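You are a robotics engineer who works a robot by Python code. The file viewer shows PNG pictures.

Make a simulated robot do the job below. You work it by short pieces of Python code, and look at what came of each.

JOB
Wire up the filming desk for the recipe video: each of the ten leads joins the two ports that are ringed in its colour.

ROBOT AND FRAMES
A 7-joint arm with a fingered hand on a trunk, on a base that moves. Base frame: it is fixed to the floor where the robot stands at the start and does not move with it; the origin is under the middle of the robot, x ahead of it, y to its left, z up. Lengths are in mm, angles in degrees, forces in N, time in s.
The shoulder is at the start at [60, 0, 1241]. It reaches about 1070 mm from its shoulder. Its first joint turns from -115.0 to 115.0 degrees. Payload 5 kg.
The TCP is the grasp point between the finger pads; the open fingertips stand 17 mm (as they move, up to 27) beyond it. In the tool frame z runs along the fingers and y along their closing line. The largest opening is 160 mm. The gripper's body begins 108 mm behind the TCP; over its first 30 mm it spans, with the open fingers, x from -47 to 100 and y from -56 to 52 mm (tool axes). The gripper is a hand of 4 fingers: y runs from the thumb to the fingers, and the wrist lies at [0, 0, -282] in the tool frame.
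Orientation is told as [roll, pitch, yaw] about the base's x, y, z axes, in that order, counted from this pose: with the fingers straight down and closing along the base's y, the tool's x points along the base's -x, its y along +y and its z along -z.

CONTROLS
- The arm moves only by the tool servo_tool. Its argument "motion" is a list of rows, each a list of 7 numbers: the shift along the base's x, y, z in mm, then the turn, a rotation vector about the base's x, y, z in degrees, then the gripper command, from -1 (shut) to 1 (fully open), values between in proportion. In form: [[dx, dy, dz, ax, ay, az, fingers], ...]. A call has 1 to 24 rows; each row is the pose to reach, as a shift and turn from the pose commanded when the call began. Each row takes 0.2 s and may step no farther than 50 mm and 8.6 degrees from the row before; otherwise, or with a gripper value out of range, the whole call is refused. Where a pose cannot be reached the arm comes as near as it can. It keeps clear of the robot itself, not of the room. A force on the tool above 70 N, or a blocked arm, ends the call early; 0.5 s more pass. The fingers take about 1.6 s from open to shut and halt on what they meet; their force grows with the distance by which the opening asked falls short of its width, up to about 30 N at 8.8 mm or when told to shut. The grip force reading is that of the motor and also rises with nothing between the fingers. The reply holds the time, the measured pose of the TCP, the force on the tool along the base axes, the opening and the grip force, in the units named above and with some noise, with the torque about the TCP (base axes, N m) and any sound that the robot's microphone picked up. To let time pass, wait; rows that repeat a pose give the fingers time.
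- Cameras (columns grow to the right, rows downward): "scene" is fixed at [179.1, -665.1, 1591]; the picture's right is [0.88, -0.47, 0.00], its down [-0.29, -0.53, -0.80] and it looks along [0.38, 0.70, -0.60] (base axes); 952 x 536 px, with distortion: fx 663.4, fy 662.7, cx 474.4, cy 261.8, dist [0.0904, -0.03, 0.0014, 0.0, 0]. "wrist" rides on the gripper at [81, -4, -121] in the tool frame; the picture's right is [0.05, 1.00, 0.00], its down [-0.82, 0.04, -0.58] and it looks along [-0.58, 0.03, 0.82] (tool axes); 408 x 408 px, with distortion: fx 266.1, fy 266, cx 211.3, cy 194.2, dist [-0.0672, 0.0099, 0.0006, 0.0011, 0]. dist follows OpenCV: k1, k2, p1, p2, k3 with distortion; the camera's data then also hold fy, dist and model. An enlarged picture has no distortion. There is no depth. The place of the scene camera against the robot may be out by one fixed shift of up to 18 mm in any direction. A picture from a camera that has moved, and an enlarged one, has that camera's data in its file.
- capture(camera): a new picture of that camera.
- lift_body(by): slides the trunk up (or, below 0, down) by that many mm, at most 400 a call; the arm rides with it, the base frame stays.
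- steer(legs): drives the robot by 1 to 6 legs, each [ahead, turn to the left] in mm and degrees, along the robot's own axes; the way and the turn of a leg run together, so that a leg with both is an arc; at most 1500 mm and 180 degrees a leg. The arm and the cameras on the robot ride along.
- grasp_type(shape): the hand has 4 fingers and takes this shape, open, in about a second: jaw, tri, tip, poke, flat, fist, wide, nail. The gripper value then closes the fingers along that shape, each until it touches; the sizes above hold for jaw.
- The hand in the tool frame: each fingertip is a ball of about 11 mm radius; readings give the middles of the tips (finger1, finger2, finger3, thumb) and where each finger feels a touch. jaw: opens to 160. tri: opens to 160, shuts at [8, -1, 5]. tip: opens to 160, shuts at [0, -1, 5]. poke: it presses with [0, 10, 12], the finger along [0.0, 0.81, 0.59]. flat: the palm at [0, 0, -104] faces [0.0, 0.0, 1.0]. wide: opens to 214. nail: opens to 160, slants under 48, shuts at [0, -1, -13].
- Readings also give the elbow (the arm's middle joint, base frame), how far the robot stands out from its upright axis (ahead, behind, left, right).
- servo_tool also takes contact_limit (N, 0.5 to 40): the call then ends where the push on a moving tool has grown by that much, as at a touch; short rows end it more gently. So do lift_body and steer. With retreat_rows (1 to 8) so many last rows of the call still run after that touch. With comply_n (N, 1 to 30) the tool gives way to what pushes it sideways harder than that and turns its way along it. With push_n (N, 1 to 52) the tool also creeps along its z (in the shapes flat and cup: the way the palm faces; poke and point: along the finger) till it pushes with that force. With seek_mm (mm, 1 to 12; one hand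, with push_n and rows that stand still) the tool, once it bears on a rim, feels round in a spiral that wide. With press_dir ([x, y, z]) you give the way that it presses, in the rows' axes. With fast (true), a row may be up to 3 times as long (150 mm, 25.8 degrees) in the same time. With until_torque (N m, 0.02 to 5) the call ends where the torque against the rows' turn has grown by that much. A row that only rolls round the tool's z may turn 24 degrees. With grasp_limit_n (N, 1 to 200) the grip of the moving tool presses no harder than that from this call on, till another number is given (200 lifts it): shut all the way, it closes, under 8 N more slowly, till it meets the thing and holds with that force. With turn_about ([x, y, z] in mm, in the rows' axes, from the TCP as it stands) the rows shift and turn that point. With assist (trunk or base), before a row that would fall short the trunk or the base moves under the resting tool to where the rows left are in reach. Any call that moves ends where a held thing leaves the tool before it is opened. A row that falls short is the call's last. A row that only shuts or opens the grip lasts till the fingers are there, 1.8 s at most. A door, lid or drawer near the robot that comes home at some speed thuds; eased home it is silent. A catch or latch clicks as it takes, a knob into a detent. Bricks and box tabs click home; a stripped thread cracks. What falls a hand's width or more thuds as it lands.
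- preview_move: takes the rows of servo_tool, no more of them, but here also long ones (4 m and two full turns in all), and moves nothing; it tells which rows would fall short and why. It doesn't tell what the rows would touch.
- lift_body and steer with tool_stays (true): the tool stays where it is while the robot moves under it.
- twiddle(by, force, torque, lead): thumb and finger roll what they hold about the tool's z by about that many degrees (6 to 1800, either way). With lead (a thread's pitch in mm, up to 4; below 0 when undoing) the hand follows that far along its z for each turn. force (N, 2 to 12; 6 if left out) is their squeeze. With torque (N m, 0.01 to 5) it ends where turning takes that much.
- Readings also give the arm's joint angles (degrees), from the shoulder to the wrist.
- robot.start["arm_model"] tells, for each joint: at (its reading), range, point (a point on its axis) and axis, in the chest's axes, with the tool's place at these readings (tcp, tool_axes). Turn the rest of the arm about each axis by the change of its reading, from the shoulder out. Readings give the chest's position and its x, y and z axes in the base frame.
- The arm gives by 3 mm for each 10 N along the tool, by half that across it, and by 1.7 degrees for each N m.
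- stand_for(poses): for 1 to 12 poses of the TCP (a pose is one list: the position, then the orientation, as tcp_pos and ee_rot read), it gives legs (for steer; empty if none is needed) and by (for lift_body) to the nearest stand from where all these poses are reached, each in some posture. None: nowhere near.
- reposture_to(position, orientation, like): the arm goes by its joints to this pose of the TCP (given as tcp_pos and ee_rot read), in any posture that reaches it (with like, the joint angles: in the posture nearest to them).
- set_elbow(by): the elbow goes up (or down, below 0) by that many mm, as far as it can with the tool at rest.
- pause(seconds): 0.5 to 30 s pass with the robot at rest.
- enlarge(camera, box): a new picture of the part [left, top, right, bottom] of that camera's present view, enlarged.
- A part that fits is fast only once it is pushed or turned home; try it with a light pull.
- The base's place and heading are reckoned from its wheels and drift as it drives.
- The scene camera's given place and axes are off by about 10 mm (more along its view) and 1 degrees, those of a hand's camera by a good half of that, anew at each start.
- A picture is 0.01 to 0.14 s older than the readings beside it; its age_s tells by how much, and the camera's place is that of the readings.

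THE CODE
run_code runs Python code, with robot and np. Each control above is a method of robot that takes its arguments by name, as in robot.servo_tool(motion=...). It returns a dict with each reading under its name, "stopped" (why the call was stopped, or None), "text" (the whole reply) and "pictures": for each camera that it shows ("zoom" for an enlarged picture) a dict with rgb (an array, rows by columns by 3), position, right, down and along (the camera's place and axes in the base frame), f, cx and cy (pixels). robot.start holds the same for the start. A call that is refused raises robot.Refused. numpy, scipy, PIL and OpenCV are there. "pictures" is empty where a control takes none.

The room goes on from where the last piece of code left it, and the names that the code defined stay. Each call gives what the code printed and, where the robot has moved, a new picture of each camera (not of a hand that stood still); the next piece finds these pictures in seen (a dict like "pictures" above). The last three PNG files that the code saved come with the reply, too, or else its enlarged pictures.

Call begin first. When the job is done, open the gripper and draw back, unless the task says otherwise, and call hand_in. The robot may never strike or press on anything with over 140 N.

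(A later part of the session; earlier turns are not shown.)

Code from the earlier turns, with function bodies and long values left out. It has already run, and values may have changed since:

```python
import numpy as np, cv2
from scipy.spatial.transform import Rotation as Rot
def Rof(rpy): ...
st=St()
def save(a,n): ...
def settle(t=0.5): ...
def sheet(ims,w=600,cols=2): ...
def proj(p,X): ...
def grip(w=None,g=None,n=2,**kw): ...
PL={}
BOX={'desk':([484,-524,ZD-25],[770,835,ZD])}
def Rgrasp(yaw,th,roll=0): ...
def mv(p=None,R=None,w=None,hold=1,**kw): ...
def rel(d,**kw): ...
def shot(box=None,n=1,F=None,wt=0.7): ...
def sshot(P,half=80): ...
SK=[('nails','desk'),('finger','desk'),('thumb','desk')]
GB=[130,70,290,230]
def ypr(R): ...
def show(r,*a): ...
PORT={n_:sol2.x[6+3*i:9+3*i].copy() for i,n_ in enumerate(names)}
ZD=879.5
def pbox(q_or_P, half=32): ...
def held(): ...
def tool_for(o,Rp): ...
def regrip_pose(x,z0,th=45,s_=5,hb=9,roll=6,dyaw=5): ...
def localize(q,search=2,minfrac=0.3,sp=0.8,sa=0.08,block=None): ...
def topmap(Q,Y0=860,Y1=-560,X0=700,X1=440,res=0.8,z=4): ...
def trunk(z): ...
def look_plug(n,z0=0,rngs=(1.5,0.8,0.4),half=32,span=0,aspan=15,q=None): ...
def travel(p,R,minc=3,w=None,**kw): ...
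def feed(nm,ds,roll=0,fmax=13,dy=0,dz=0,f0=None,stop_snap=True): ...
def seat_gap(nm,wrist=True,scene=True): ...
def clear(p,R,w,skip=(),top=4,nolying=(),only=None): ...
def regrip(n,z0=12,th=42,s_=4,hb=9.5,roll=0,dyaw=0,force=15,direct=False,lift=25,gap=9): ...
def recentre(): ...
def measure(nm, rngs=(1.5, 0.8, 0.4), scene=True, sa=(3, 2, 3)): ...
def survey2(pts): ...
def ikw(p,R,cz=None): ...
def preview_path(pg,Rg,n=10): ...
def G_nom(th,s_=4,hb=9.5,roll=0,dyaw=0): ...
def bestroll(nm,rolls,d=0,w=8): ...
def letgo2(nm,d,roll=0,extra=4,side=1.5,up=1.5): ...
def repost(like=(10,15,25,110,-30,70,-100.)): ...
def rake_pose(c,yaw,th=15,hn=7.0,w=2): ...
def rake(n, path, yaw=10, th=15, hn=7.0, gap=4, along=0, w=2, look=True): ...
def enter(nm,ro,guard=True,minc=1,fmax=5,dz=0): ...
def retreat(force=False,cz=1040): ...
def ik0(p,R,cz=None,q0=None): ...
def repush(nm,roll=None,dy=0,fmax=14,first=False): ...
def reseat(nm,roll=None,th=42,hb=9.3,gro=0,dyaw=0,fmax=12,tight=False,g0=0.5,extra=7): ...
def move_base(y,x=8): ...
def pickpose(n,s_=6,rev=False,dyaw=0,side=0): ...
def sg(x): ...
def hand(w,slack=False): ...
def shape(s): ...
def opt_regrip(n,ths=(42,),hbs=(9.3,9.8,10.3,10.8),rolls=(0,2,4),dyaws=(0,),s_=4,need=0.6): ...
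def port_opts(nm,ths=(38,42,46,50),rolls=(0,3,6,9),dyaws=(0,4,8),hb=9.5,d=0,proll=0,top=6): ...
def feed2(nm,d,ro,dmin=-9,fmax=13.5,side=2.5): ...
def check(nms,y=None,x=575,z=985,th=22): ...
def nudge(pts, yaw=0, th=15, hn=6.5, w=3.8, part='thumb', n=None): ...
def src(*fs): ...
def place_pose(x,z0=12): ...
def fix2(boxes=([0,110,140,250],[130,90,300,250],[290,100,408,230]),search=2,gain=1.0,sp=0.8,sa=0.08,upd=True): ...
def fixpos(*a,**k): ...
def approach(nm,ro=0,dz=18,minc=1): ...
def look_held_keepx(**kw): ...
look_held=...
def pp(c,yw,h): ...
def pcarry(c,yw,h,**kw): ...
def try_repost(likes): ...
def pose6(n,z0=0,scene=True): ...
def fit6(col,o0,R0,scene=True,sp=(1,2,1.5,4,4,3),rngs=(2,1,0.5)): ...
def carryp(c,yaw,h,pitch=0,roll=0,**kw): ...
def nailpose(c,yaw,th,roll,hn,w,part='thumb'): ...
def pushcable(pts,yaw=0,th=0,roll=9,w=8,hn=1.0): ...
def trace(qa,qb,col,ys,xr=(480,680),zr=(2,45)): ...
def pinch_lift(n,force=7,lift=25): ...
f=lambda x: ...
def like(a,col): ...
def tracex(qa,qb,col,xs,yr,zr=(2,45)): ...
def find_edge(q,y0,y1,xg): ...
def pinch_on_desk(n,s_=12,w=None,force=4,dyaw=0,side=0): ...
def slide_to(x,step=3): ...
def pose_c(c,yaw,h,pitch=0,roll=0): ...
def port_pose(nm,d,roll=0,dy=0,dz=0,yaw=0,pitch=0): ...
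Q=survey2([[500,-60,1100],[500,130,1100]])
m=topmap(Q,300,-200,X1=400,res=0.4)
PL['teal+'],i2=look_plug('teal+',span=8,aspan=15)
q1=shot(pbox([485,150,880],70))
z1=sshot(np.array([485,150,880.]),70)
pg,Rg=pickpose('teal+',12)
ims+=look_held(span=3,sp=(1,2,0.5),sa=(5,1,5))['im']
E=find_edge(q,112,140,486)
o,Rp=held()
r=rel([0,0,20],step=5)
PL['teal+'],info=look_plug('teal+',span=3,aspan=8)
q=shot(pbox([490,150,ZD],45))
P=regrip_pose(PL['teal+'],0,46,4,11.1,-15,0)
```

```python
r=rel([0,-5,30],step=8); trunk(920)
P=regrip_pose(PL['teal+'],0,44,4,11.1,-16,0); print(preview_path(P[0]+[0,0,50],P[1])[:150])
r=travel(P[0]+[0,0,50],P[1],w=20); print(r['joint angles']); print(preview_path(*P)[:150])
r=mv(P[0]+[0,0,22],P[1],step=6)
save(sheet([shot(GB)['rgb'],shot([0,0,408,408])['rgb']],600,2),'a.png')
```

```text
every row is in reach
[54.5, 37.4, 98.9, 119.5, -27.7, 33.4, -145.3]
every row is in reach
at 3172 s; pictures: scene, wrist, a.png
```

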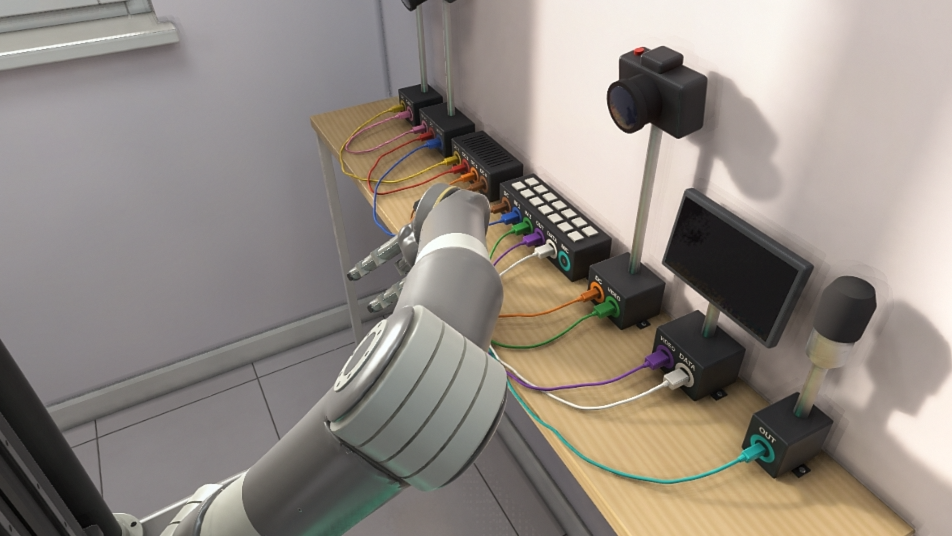

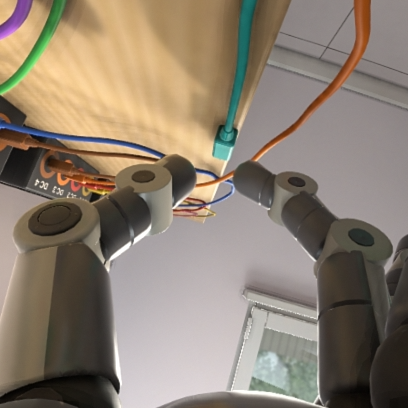

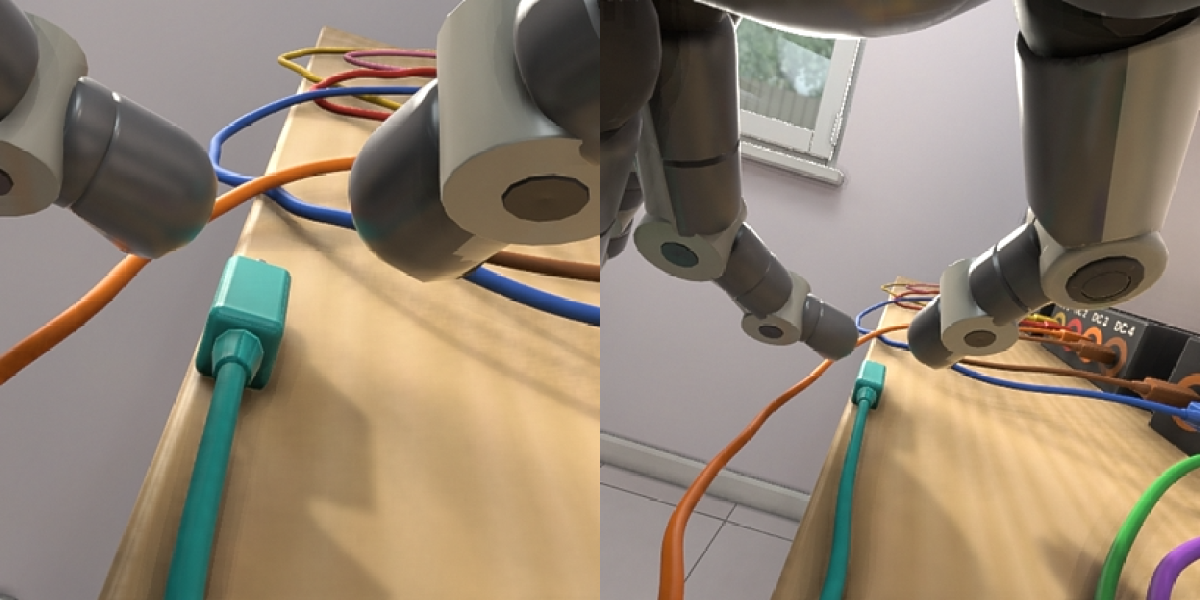

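```python
ims=regrip('teal+',0,th=44,s_=4,hb=11.1,roll=-16,dyaw=0,force=14,gap=8)
save(sheet(ims+[shot(GB)['rgb']],450,3),'a.png'); print(st.G,G_nom(44,4,11.1,-16,0),ypr(held()[1]))
```

```text
[(26.5, 'cam', 'desk'), (57.7, 'idleRs', 'desk'), (64.5, 'idleR', 'desk')]
look teal+ [494.06 162.29  90.87] d [-0.14 -0.08 -0.35] 79 91 0.9624989628791809
low teal+ [ 0.02  0.26 -0.11  0.56  0.3   0.03] 69 71
at plug [0.08, 0.19, -0.16] None [51.0, 39.4, 92.7, 123.4, -29.7, 26.2, -142.9]
low teal+ [ 0.33 -0.42  0.22 -0.07  0.12 -0.1 ] 66 66
shut w 7.1 gf 6.0 F [-0.26, 0.08, 1.16] tips [-0.4, 14.4, 6.5] [0.7, -17.0, 4.2] [29.7, 107.4, -1.0] touch [None, [1.3, 6.1, 6.4], None, [-1.0, -6.6, 4.2]] 
held d [ 0.11 -0.88  0.16] [ 0.35 -0.59 -2.97] 18 32 sd [0.2 0.7 1.8 1.9 0.9]
(array([-14.4 ,  -1.63,  25.76]), array([[-0.72, -0.21, -0.67],
       [-0.05,  0.97, -0.24],
       [ 0.69, -0.14, -0.71]])) (array([-13.82,   0.61,  25.14]), array([[-0.72, -0.16, -0.67],
       [ 0.  ,  0.97, -0.24],
       [ 0.69, -0.17, -0.7 ]])) [ 0.36 -0.63 88.48]
at 3180 s; pictures: scene, wrist, a.png
```

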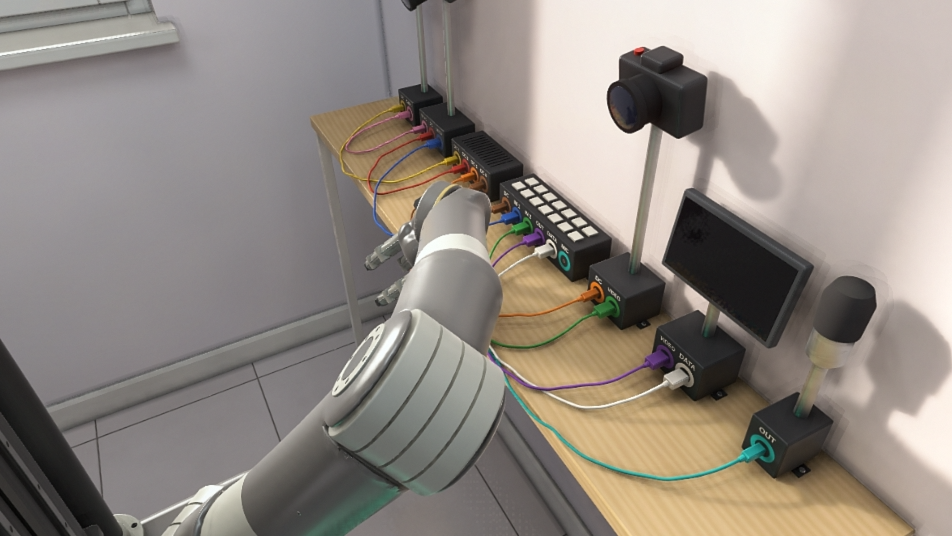

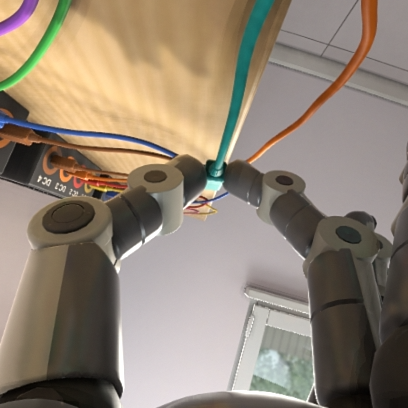

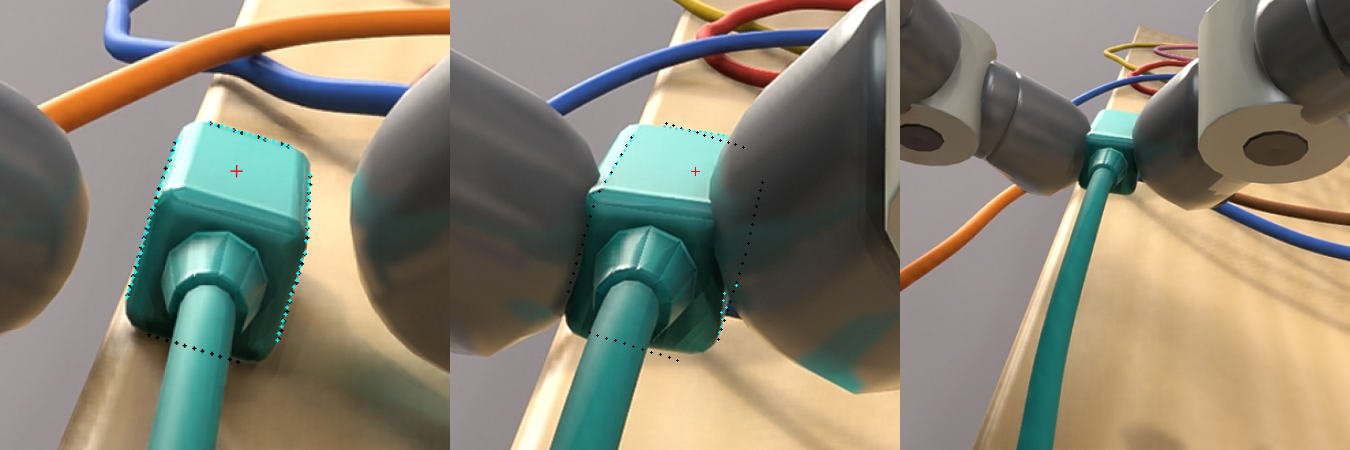

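```python
BOX['desk']=([484,-524,854.5],[770,835,879.5])
o_n,R_n=G_nom(44,4,11.1,-16,0); Rg_=R_n@Rot.from_euler('x',-5,degrees=True).as_matrix(); piv=np.array([-24,0,2.]); st.G=(o_n+R_n@piv-Rg_@piv,Rg_); recentre()
ims=look_held(rngs=(2,1,0.5),sa=(6,2,3))['im']
r=carryp([508,150],80,55,pitch=10,roll=2,step=8); show(r)
r=carryp([548,120],55,72,pitch=15,roll=10,step=8); show(r); ims+=look_held(rngs=(1.5,0.8,0.4),sa=(4,2,3))['im']
r=carryp([585,75],25,74,pitch=15,roll=16,step=8); show(r); ims+=look_held(rngs=(1.5,0.8,0.4),sa=(4,2,3))['im']
save(sheet(ims+[shot(GB)['rgb'],sshot(np.array([540,30,900.]),110)['rgb']],450,3),'a.png')
```

```text
recentre -0.5
held d [ 0.37 -0.83  0.39] [ 5.09 -0.08 -3.1 ] 20 33 sd [0.3 0.6 2.3 1.5 1.2]
[508, 150] 80 55 [52.4, 26.7, 96.2, 113.9, -27.6, 43.3, -139.8] 7.1
w 7.1 gf 6.6 F [-0.3, 0.4, -0.3] tips [-0.4, 14.4, 6.5] [0.7, -17.0, 4.2] [29.7, 107.4, -1.0] touch [None, [1.1, 5.8, 6.8], None, [-1.0, -6.7, 3.7]] 
[548, 120] 55 72 [48.5, 16.1, 86.3, 107.2, -22.5, 50.9, -123.8] 6.3
w 6.3 gf 6.2 F [0.1, -0.6, -0.6] tips [-0.4, 14.4, 6.5] [0.8, -17.1, 4.6] [29.7, 107.4, -1.0] touch [None, [0.3, 5.7, 7.2], None, [-0.8, -6.7, 4.6]] 
held d [-0.13  0.65  0.14] [-6.04 -0.31  2.41] 27 34 sd [0.3 0.4 2.1 0.9 1.1]
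[585, 75] 25 74 [50.2, 7.2, 78.8, 108.1, -13.5, 47.5, -97.2] 6.8
w 6.8 gf 6.2 F [0.0, -0.2, 0.2] tips [-0.9, 13.7, 6.4] [-0.4, -16.9, 3.9] [29.7, 107.4, -1.0] touch [None, [0.9, 6.1, 7.0], None, [-1.2, -6.9, 4.4]] 
held d [-0.01 -0.1   0.29] [-2.63 -0.8  -0.24] 25 33 sd [0.3 0.4 1.9 0.9 1.1]
at 3186 s; pictures: scene, wrist, a.png
```

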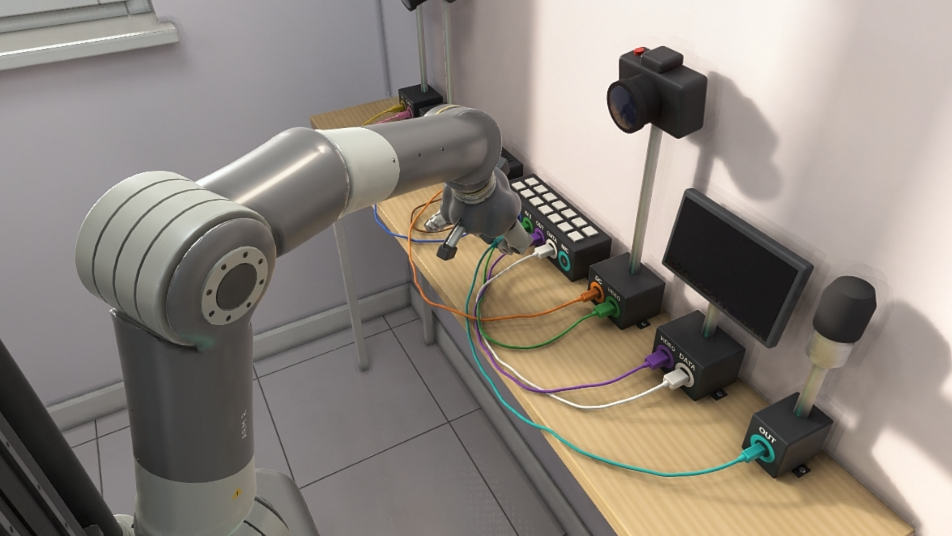

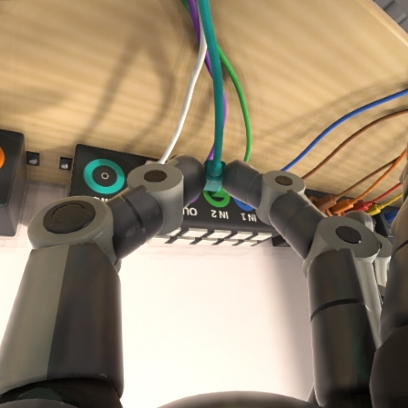

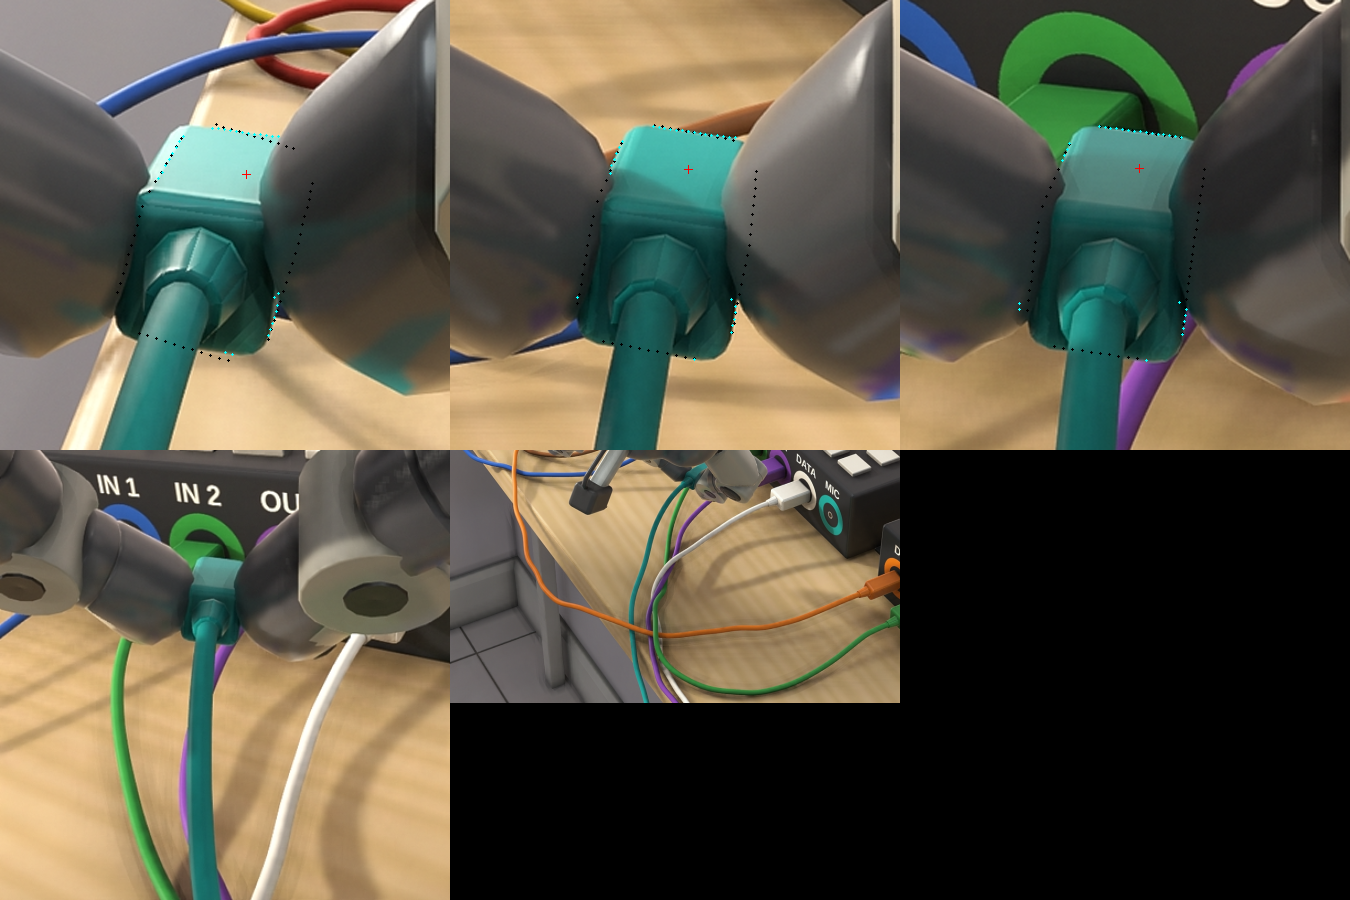

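```python
nm='S_teal'
r=carryp([604,40],6,70,pitch=6,roll=20,step=8); trunk(950)
r=carryp([612,PORT[nm][1]],0,60,roll=22,step=8); show(r)
recentre(); ims=measure(nm,rngs=(2,1.2,0.8,0.4),sa=(4,3,4)); ims+=measure(nm)
print(st.G); st.slack=True
for d in (6,0): print('d',d); bestroll(nm,(14,18,22,26,30,34),d=d,w=7)
save(sheet(ims,500,4),'a.png')
```

```text
[604, 40] 6 70 [51.7, -10.7, 69.6, 118.5, 17.9, 31.5, -95.3] 5.9
[612, np.float64(29.306894971106153)] 0 60 [59.1, -13.0, 80.0, 126.5, 22.7, 12.7, -81.8] 6.1
w 6.1 gf 6.5 F [0.2, 0.6, -0.2] tips [0.0, 14.1, 6.3] [-0.3, -16.7, 4.4] [29.7, 107.4, -1.0] touch [None, [-0.7, 6.2, 5.9], None, [0.2, -6.9, 3.4]] 
recentre 0.0
fix2 [-0.83  0.93  0.34] [-0.09 -0.28 -0.22] [('B_orange', 0.4), ('S_purple', 0.67), ('S_brown', 0.58), ('S_blue', 0.59), ('S_green', 0.71)]
scene [-0.36 -0.41  0.22] 3
measure [-0.04 -0.22 -0.19 -0.62 -0.35  0.36] [(26, 32), (58, 58)] 80 sd [0.1 0.2 0.3 1.5 0.8 0.6]
fix2 [-0.    0.01  0.05] [-0.05 -0.11 -0.12] [('B_orange', 0.4), ('B_green', 0.3), ('S_purple', 0.68), ('S_brown', 0.58), ('S_blue', 0.64), ('S_green', 0.72)]
scene [-0.35 -0.39  0.22] 3
measure [-0.03 -0.01 -0.02 -0.15  0.01 -0.07] [(29, 34), (57, 57)] 80 sd [0.1 0.2 0.3 1.4 0.8 0.6]
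(array([-14.61,  -0.87,  24.59]), array([[-0.74, -0.06, -0.67],
       [-0.02,  1.  , -0.08],
       [ 0.67, -0.04, -0.74]]))
d 6
14 [(1.4, 'idleFs', 'S'), (2.7, 'finger', 'plug_S_white')]
18 [(3.9, 'finger', 'plug_S_white'), (5.2, 'idleRs', 'boot_S_green')]
22 [(5.2, 'finger', 'plug_S_white'), (6.6, 'nails', 'plug_S_white')]
26 [(6.6, 'finger', 'plug_S_white'), (6.7, 'nails', 'plug_S_white')]
30 [(7.0, 'nails', 'plug_S_white'), (7.8, 'finger', 'plug_S_white')]
34 [(7.3, 'nails', 'plug_S_white'), (9.0, 'finger', 'plug_S_white')]
d 0
14 [(-2.8, 'idleFs', 'S'), (0.8, 'finger', 'plug_S_white')]
18 [(2.4, 'finger', 'plug_S_white'), (2.7, 'idleFs', 'S')]
22 [(4.1, 'finger', 'plug_S_white'), (6.2, 'idleRs', 'boot_S_green')]
26 [(5.7, 'finger', 'plug_S_white'), (6.7, 'nails', 'plug_S_white')]
30 [(6.9, 'nails', 'plug_S_white'), (7.2, 'finger', 'plug_S_white')]
34 [(7.2, 'nails', 'plug_S_white'), (8.0, 'nails', 'S')]
at 3191 s; pictures: scene, wrist, a.png
```

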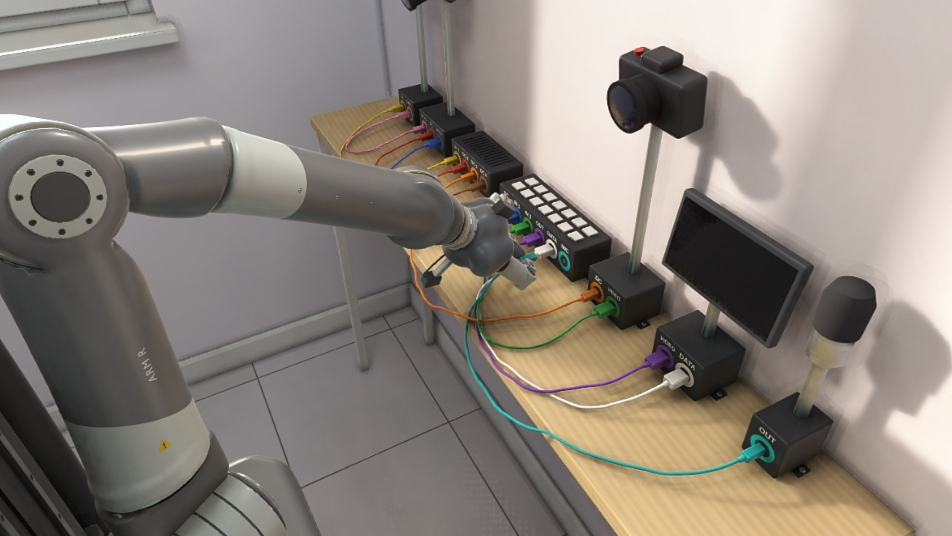

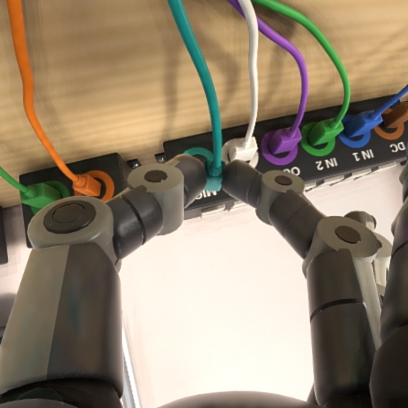

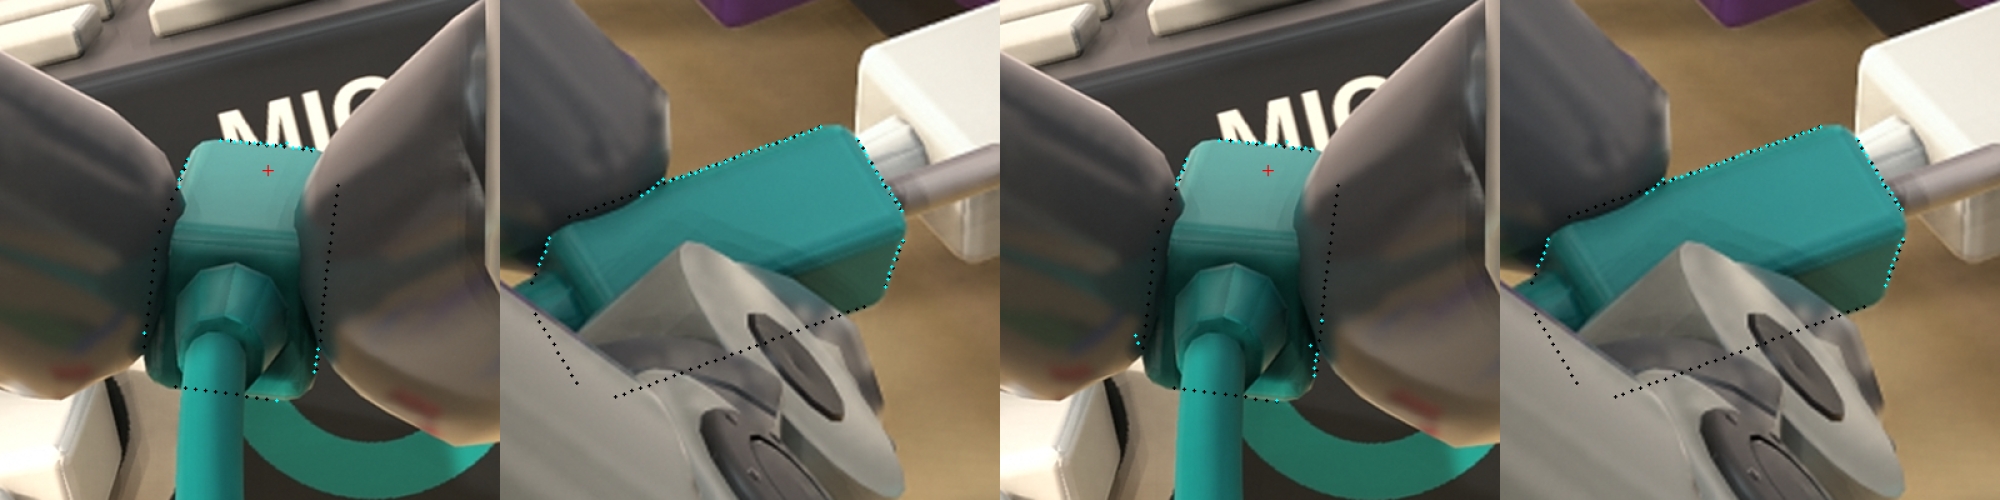

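```python
ro=24; print(BOX['S'])
for d in (26,16,-6):
    P=tool_for(*port_pose(nm,d,ro)); print(d,preview_path(*P)[:120])
ims=approach(nm,ro)
z=localize(sshot(PORT[nm]+[-8,0,0],22),search=2,minfrac=0.3,sp=0.8)[0]; im=z['rgb'].copy(); o,Rp=held()
for P,cc in ((o+14*Rp[:,0],(255,0,0)),(o,(255,255,0)),(PORT[nm],(0,0,255))):
    uv=proj(z,P); cv2.drawMarker(im,(int(uv[0]),int(uv[1])),cc,cv2.MARKER_CROSS,12,1)
save(sheet(ims+[im,shot(GB)['rgb']],600,2),'a.png'); print(o-PORT[nm],ypr(Rp))
```

```text
([np.float64(679.8788755231562), np.float64(4.495815152897823), 879.5], [760, np.float64(244.8127015876383), 945.8000000000001])
26 every row is in reach
16 every row is in reach
-6 every row is in reach
fix2 [ 0.22 -0.48  0.11] [-0.29  0.17  0.19] [('S_purple', 0.46), ('S_blue', 0.56), ('S_green', 0.68), ('S_purple', 0.48)]
fix2 [-0.77 -0.81 -0.08] [ 0.06 -0.04  0.07] [('S_teal', 0.35), ('S_blue', 0.54), ('S_green', 0.62), ('S_purple', 0.59)]
fix2 [ 0.73  0.21 -0.48] [ 0.05  0.   -0.02] [('S_teal', 0.36), ('S_blue', 0.49), ('S_green', 0.61), ('S_purple', 0.6)]
scene [-0.26 -0.35  0.3 ] 2
measure [ 0.28  0.11 -0.26 -0.93  0.48 -0.15] [(32, 33), (49, 54)] 75 sd [0.1 0.2 0.3 1.5 0.8 0.6]
fix2 [-0.1   0.76  0.89] [ 0.01  0.03 -0.33] [('S_teal', 0.3), ('S_blue', 0.54), ('S_green', 0.63), ('S_purple', 0.64)]
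[110.5, -7.7, 130.5, 124.4, 36.9, 5.1, -95.1] [-0.06, 0.04, -0.18]
[-16.55   0.49   0.89] [24.02  0.03  0.27]
at 3195 s; pictures: scene, wrist, a.png
```

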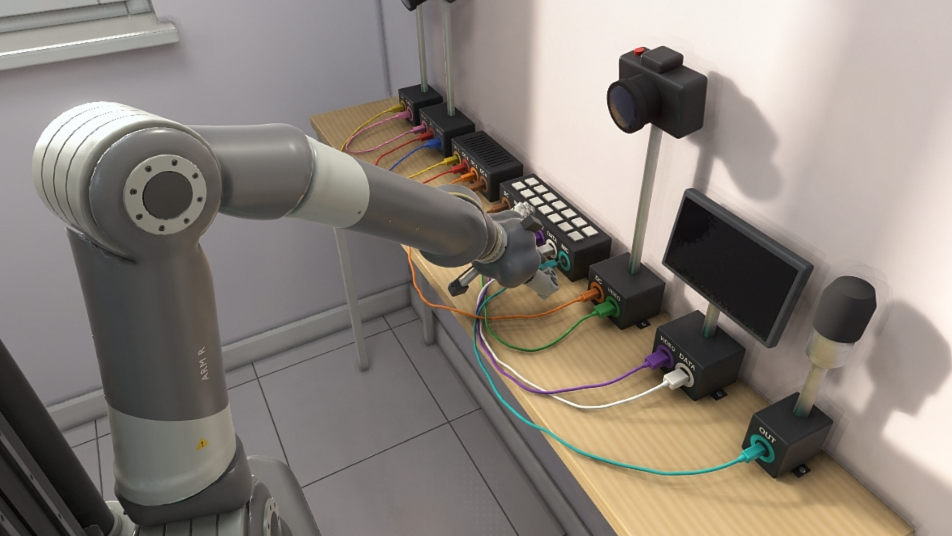

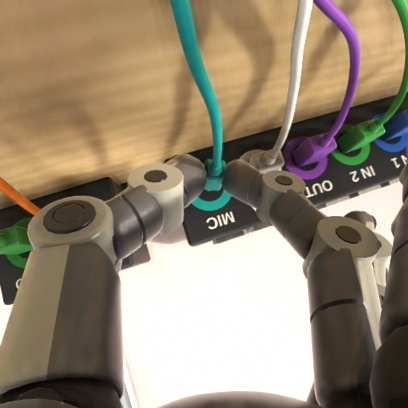

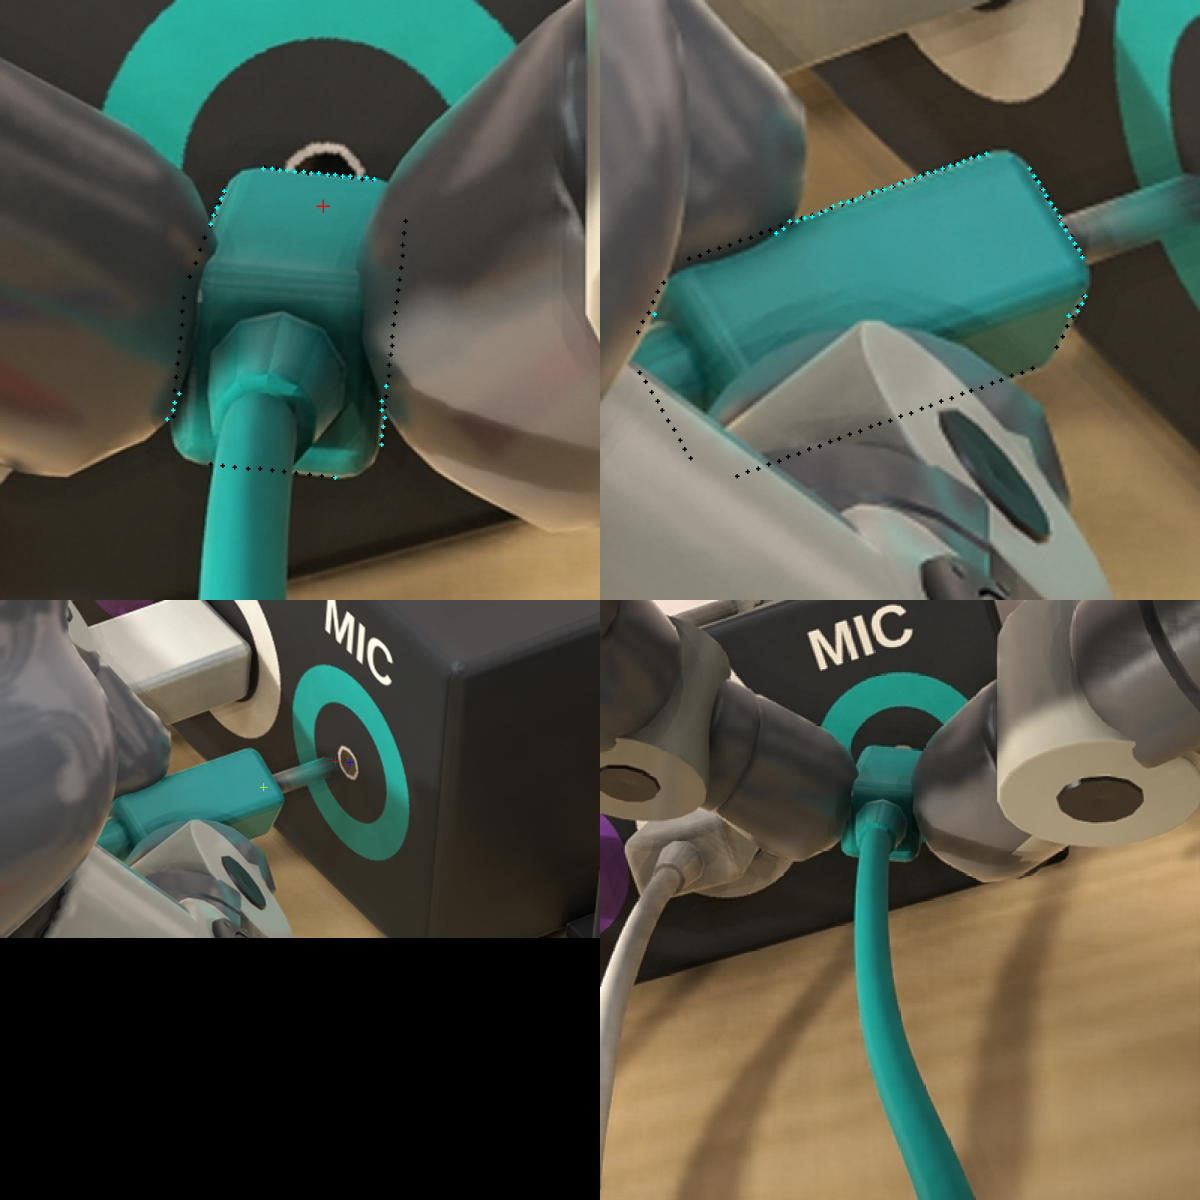

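```python
P=tool_for(*port_pose(nm,8,ro)); P2=tool_for(*port_pose(nm,-8,ro))
for cz in (850,890,950):
    for q0 in ([0,5,0,120,-70,30,0],[20,10,40,120,-50,20,-20],[60,25,85,120,-50,30,-30],[110,-8,130,124,37,5,-95]):
        print(cz,ik0(*P,cz,q0),ik0(*P2,cz,q0)[0])
print(preview_path(*P2)[:300])
save(shot(GB)['rgb'],'a.png')
```

```text
850 ([-21, 0, 0, 115, -12, 21, -57], np.float64(0.0)) [-20, 1, 0, 113, -10, 21, -60]
850 ([18, -1, 39, 115, -9, 21, -60], np.float64(0.0)) [18, 1, 40, 113, -14, 21, -57]
850 ([68, 12, 97, 115, -49, 27, -29], np.float64(0.02)) [58, 9, 85, 113, -41, 25, -36]
850 ([107, 1, 130, 115, -15, 21, -54], np.float64(0.0)) [108, -1, 129, 113, -4, 21, -65]
890 ([-21, 1, 0, 119, -13, 14, -52], np.float64(0.0)) [-20, 3, 0, 116, -10, 14, -56]
890 ([17, 1, 40, 119, -19, 14, -47], np.float64(0.0)) [17, 4, 40, 116, -24, 15, -44]
890 ([57, 10, 84, 119, -54, 20, -20], np.float64(0.0)) [53, 18, 84, 116, -70, 27, -12]
890 ([108, -2, 129, 119, -5, 14, -60], np.float64(0.0)) [108, -5, 127, 116, 10, 15, -75]
950 ([-21, 6, 0, 123, -36, 4, -25], np.float64(0.0)) [-19, 8, 1, 121, -26, 4, -36]
950 ([15, 7, 39, 123, -68, 8, 2], np.float64(0.0)) [15, 10, 39, 121, -68, 9, 0]
950 ([49, 28, 84, 123, -100, 34, 9], np.float64(0.0)) [47, 33, 84, 121, -103, 38, 5]
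950 ([108, -9, 127, 123, 56, 6, -115], np.float64(0.0)) [108, -13, 125, 121, 65, 10, -125]
every row is in reach
at 3195 s; pictures: scene, wrist, a.png
```

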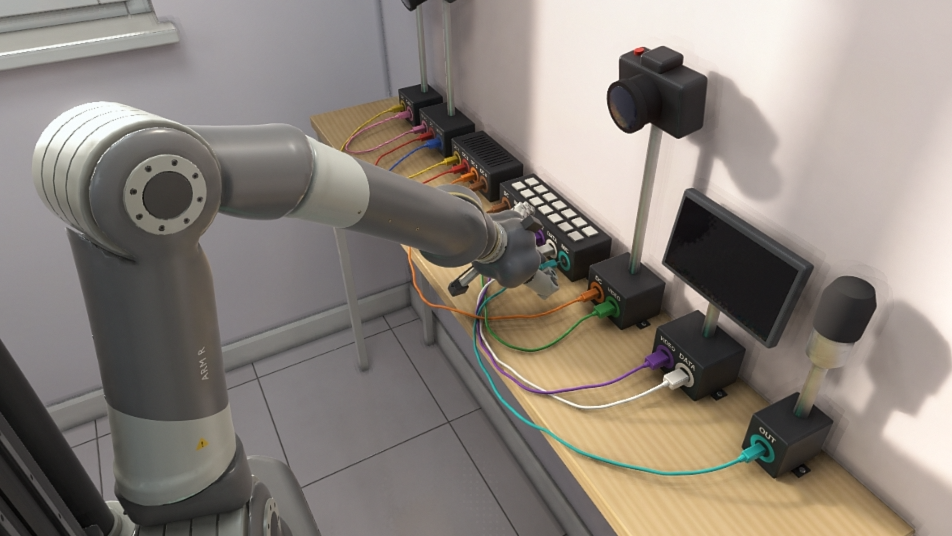

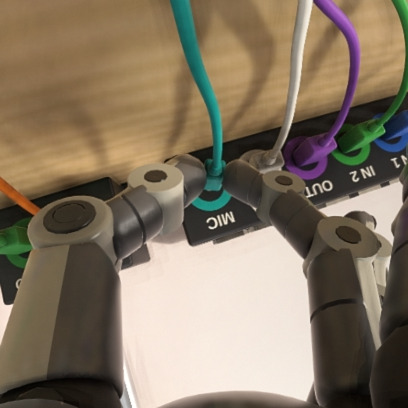

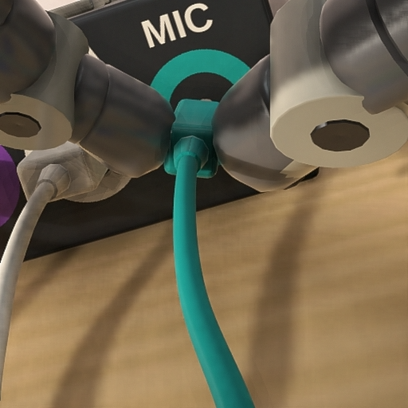

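```python
r=mv(*tool_for(*port_pose(nm,15.5,ro)),hold=3); fixpos(); r=mv(*tool_for(*port_pose(nm,15,ro)),hold=3); fixpos(); print(held()[0]-PORT[nm],r['joint angles'])
d=feed(nm,[14,13,12,11,10,9,8],ro,fmax=4)
z=sshot(PORT[nm]+[-8,0,0],22); print(st.last['joint angles'])
save(sheet([z['rgb'],shot(GB)['rgb']],700,2),'a.png')
```

```text
fix2 [-0.67 -0.48 -0.21] [-0.03  0.09  0.02] [('S_teal', 0.31), ('S_blue', 0.46), ('S_green', 0.58), ('S_purple', 0.65)]
fix2 [0.01 0.2  0.26] [-0.   -0.    0.01] [('S_blue', 0.49), ('S_green', 0.6), ('S_purple', 0.66)]
[-14.92   0.08   0.3 ] [113.4, -7.6, 133.2, 124.2, 41.0, 5.3, -100.0]
14 [-0.6  0.2  0.1] w 6.2 gf 6.5 idle False False [94.8, 4.6]
13 [0.1 0.1 0.2] w 6.2 gf 6.1 idle False False [94.8, 4.6]
12 [-0.5  0.3 -0.2] w 6.2 gf 6.2 idle False False [94.8, 4.6]
11 [-0.6  0.   0. ] w 6.2 gf 6.3 idle False False [94.8, 4.6]
10 [-1.   0.2 -0. ] w 6.2 gf 6.4 idle False False [94.8, 4.6]
9 [-1.9 -0.4  0. ] w 6.4 gf 6.6 idle False False [94.8, 4.6]
8 [-2.2 -0.4  0.1] w 6.3 gf 14.1 idle False False [94.8, 4.6]
[108.4, -9.8, 126.8, 123.4, 56.7, 7.4, -115.9]
at 3203 s; pictures: scene, wrist, a.png
```

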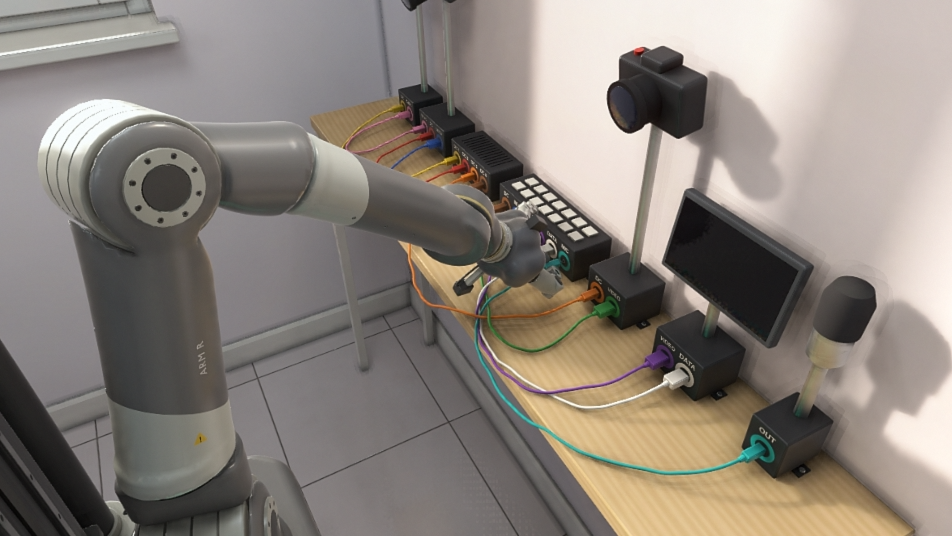

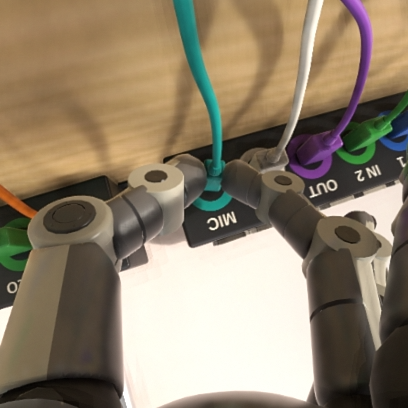

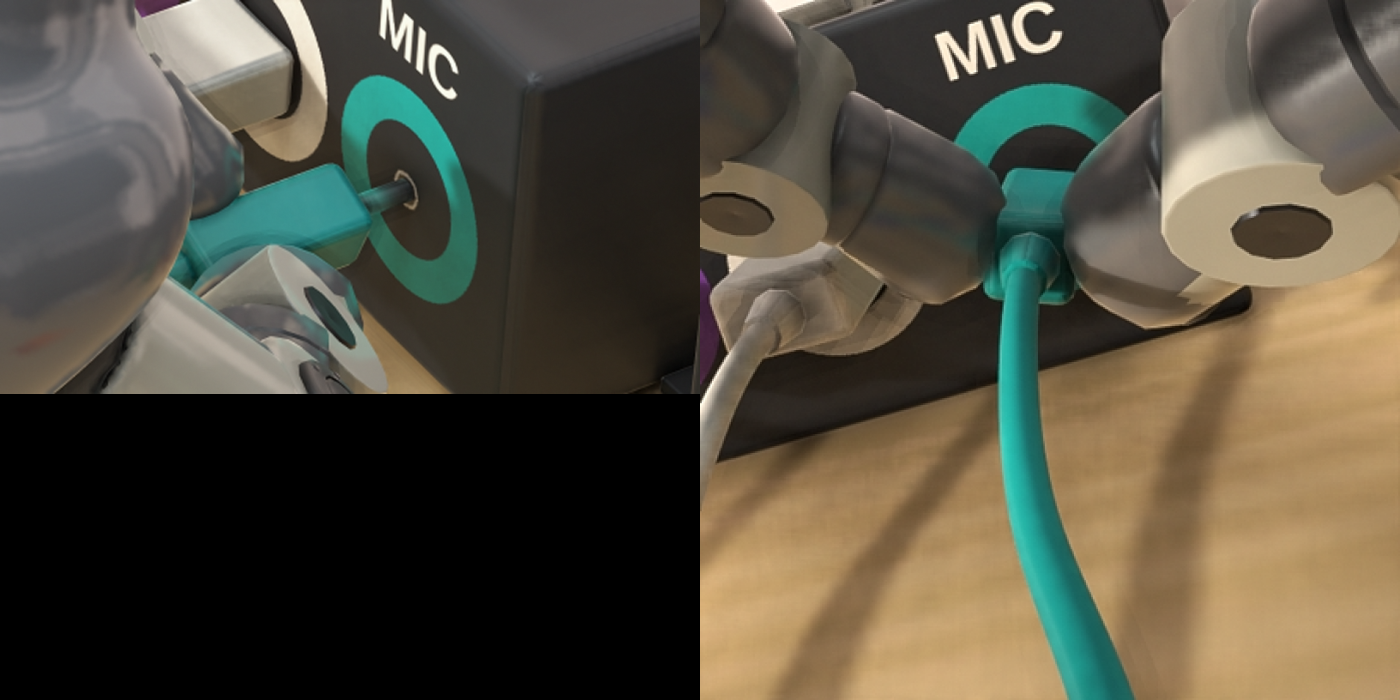

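```python
d=feed2(nm,8,ro,dmin=-8,fmax=13.5,side=3.0)
z=sshot(PORT[nm]+[-8,0,0],22); print(st.last['joint angles'])
save(sheet([z['rgb'],shot(GB)['rgb']],700,2),'a.png')
```

```text
HEARD snap
feed 7:-3/0.2/0.5 6:-3/0.3/0.3 5:-3/0.6/0.2 4:-3/0.7/0.4 3:-4/0.6/0.1 2:-5/-0.2/0.5 1:-7/0.0/0.2 0:-8/-0.2/0.2 -1:-10/-0.2/0.4 -2:-10/-0.1/0.8 -3:-8/-0.5/0.5 -4:-8/-0.6/1.2S -5:-8/-0.0/1.4 -6:-11/-1.0/1.7 -7:-12/-0.8/1.2 -8:-15/-1.6/1.4 w 7.5 14.1 snap [None, [0.1, 5.5, 6.3], None, [-0.3, -5.7, 4.2]]
[104.9, -13.9, 120.7, 121.4, 66.6, 12.1, -126.3]
at 3218 s; pictures: scene, wrist, a.png
```

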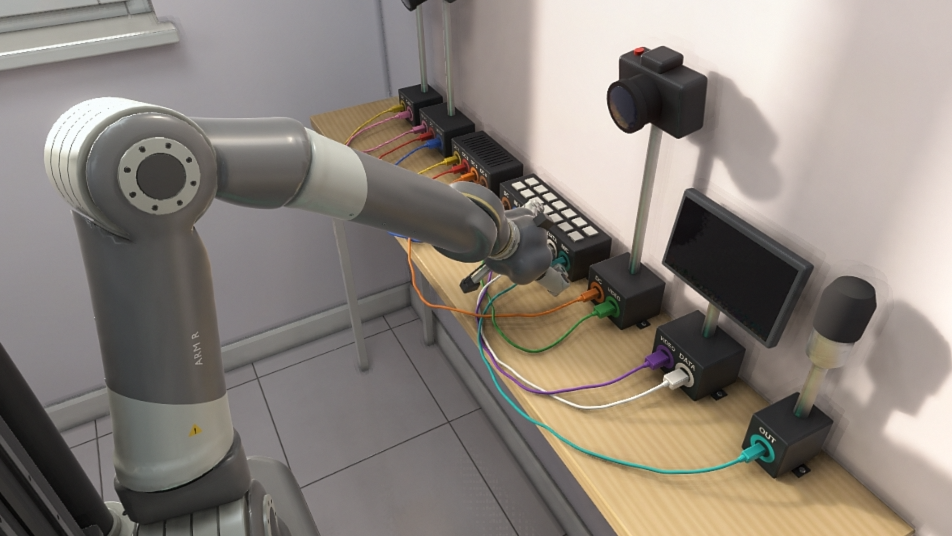

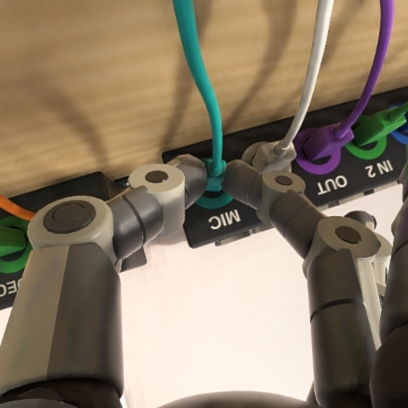

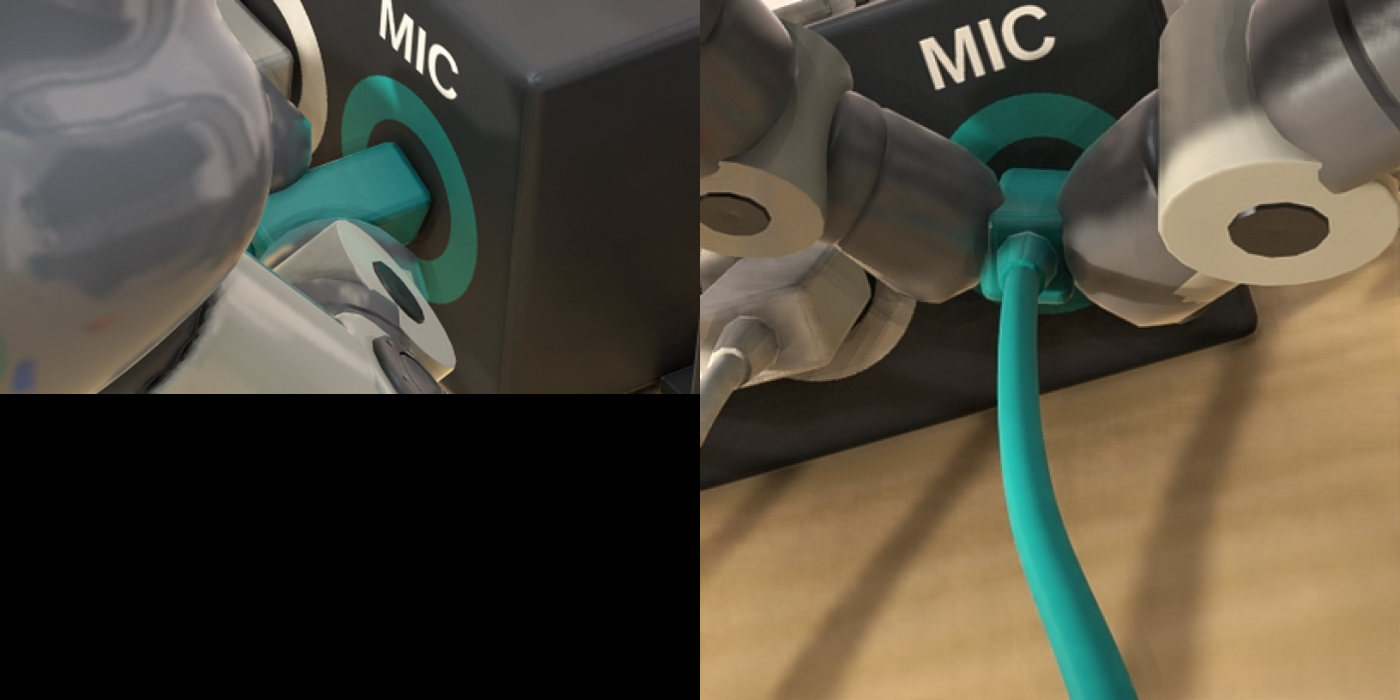

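```python
letgo2(nm,d,ro,extra=5,side=-0.8,up=0.5)
r=rel([-15,0,20],step=6); r=grip(30); st.w=30; print(r['joint angles'])
x,ims=seat_gap(nm); ims+=seat_gap('S_white')[1]
save(sheet(ims,380,4),'a.png')
```

```text
unloaded at -1.2 [-1.3, -0.38, -0.04]
open [0.23, -0.03, 0.23] None 14.5
[73.3, -11.8, 90.7, 124.3, 45.9, 13.7, -105.5]
gap S_teal [-0.02  0.28  0.11 21.81  0.04  0.51] 143 177
gap S_white [ 0.02  0.18  0.16  2.12 -0.35 -0.2 ] 233 252
at 3228 s; pictures: scene, wrist, a.png
```

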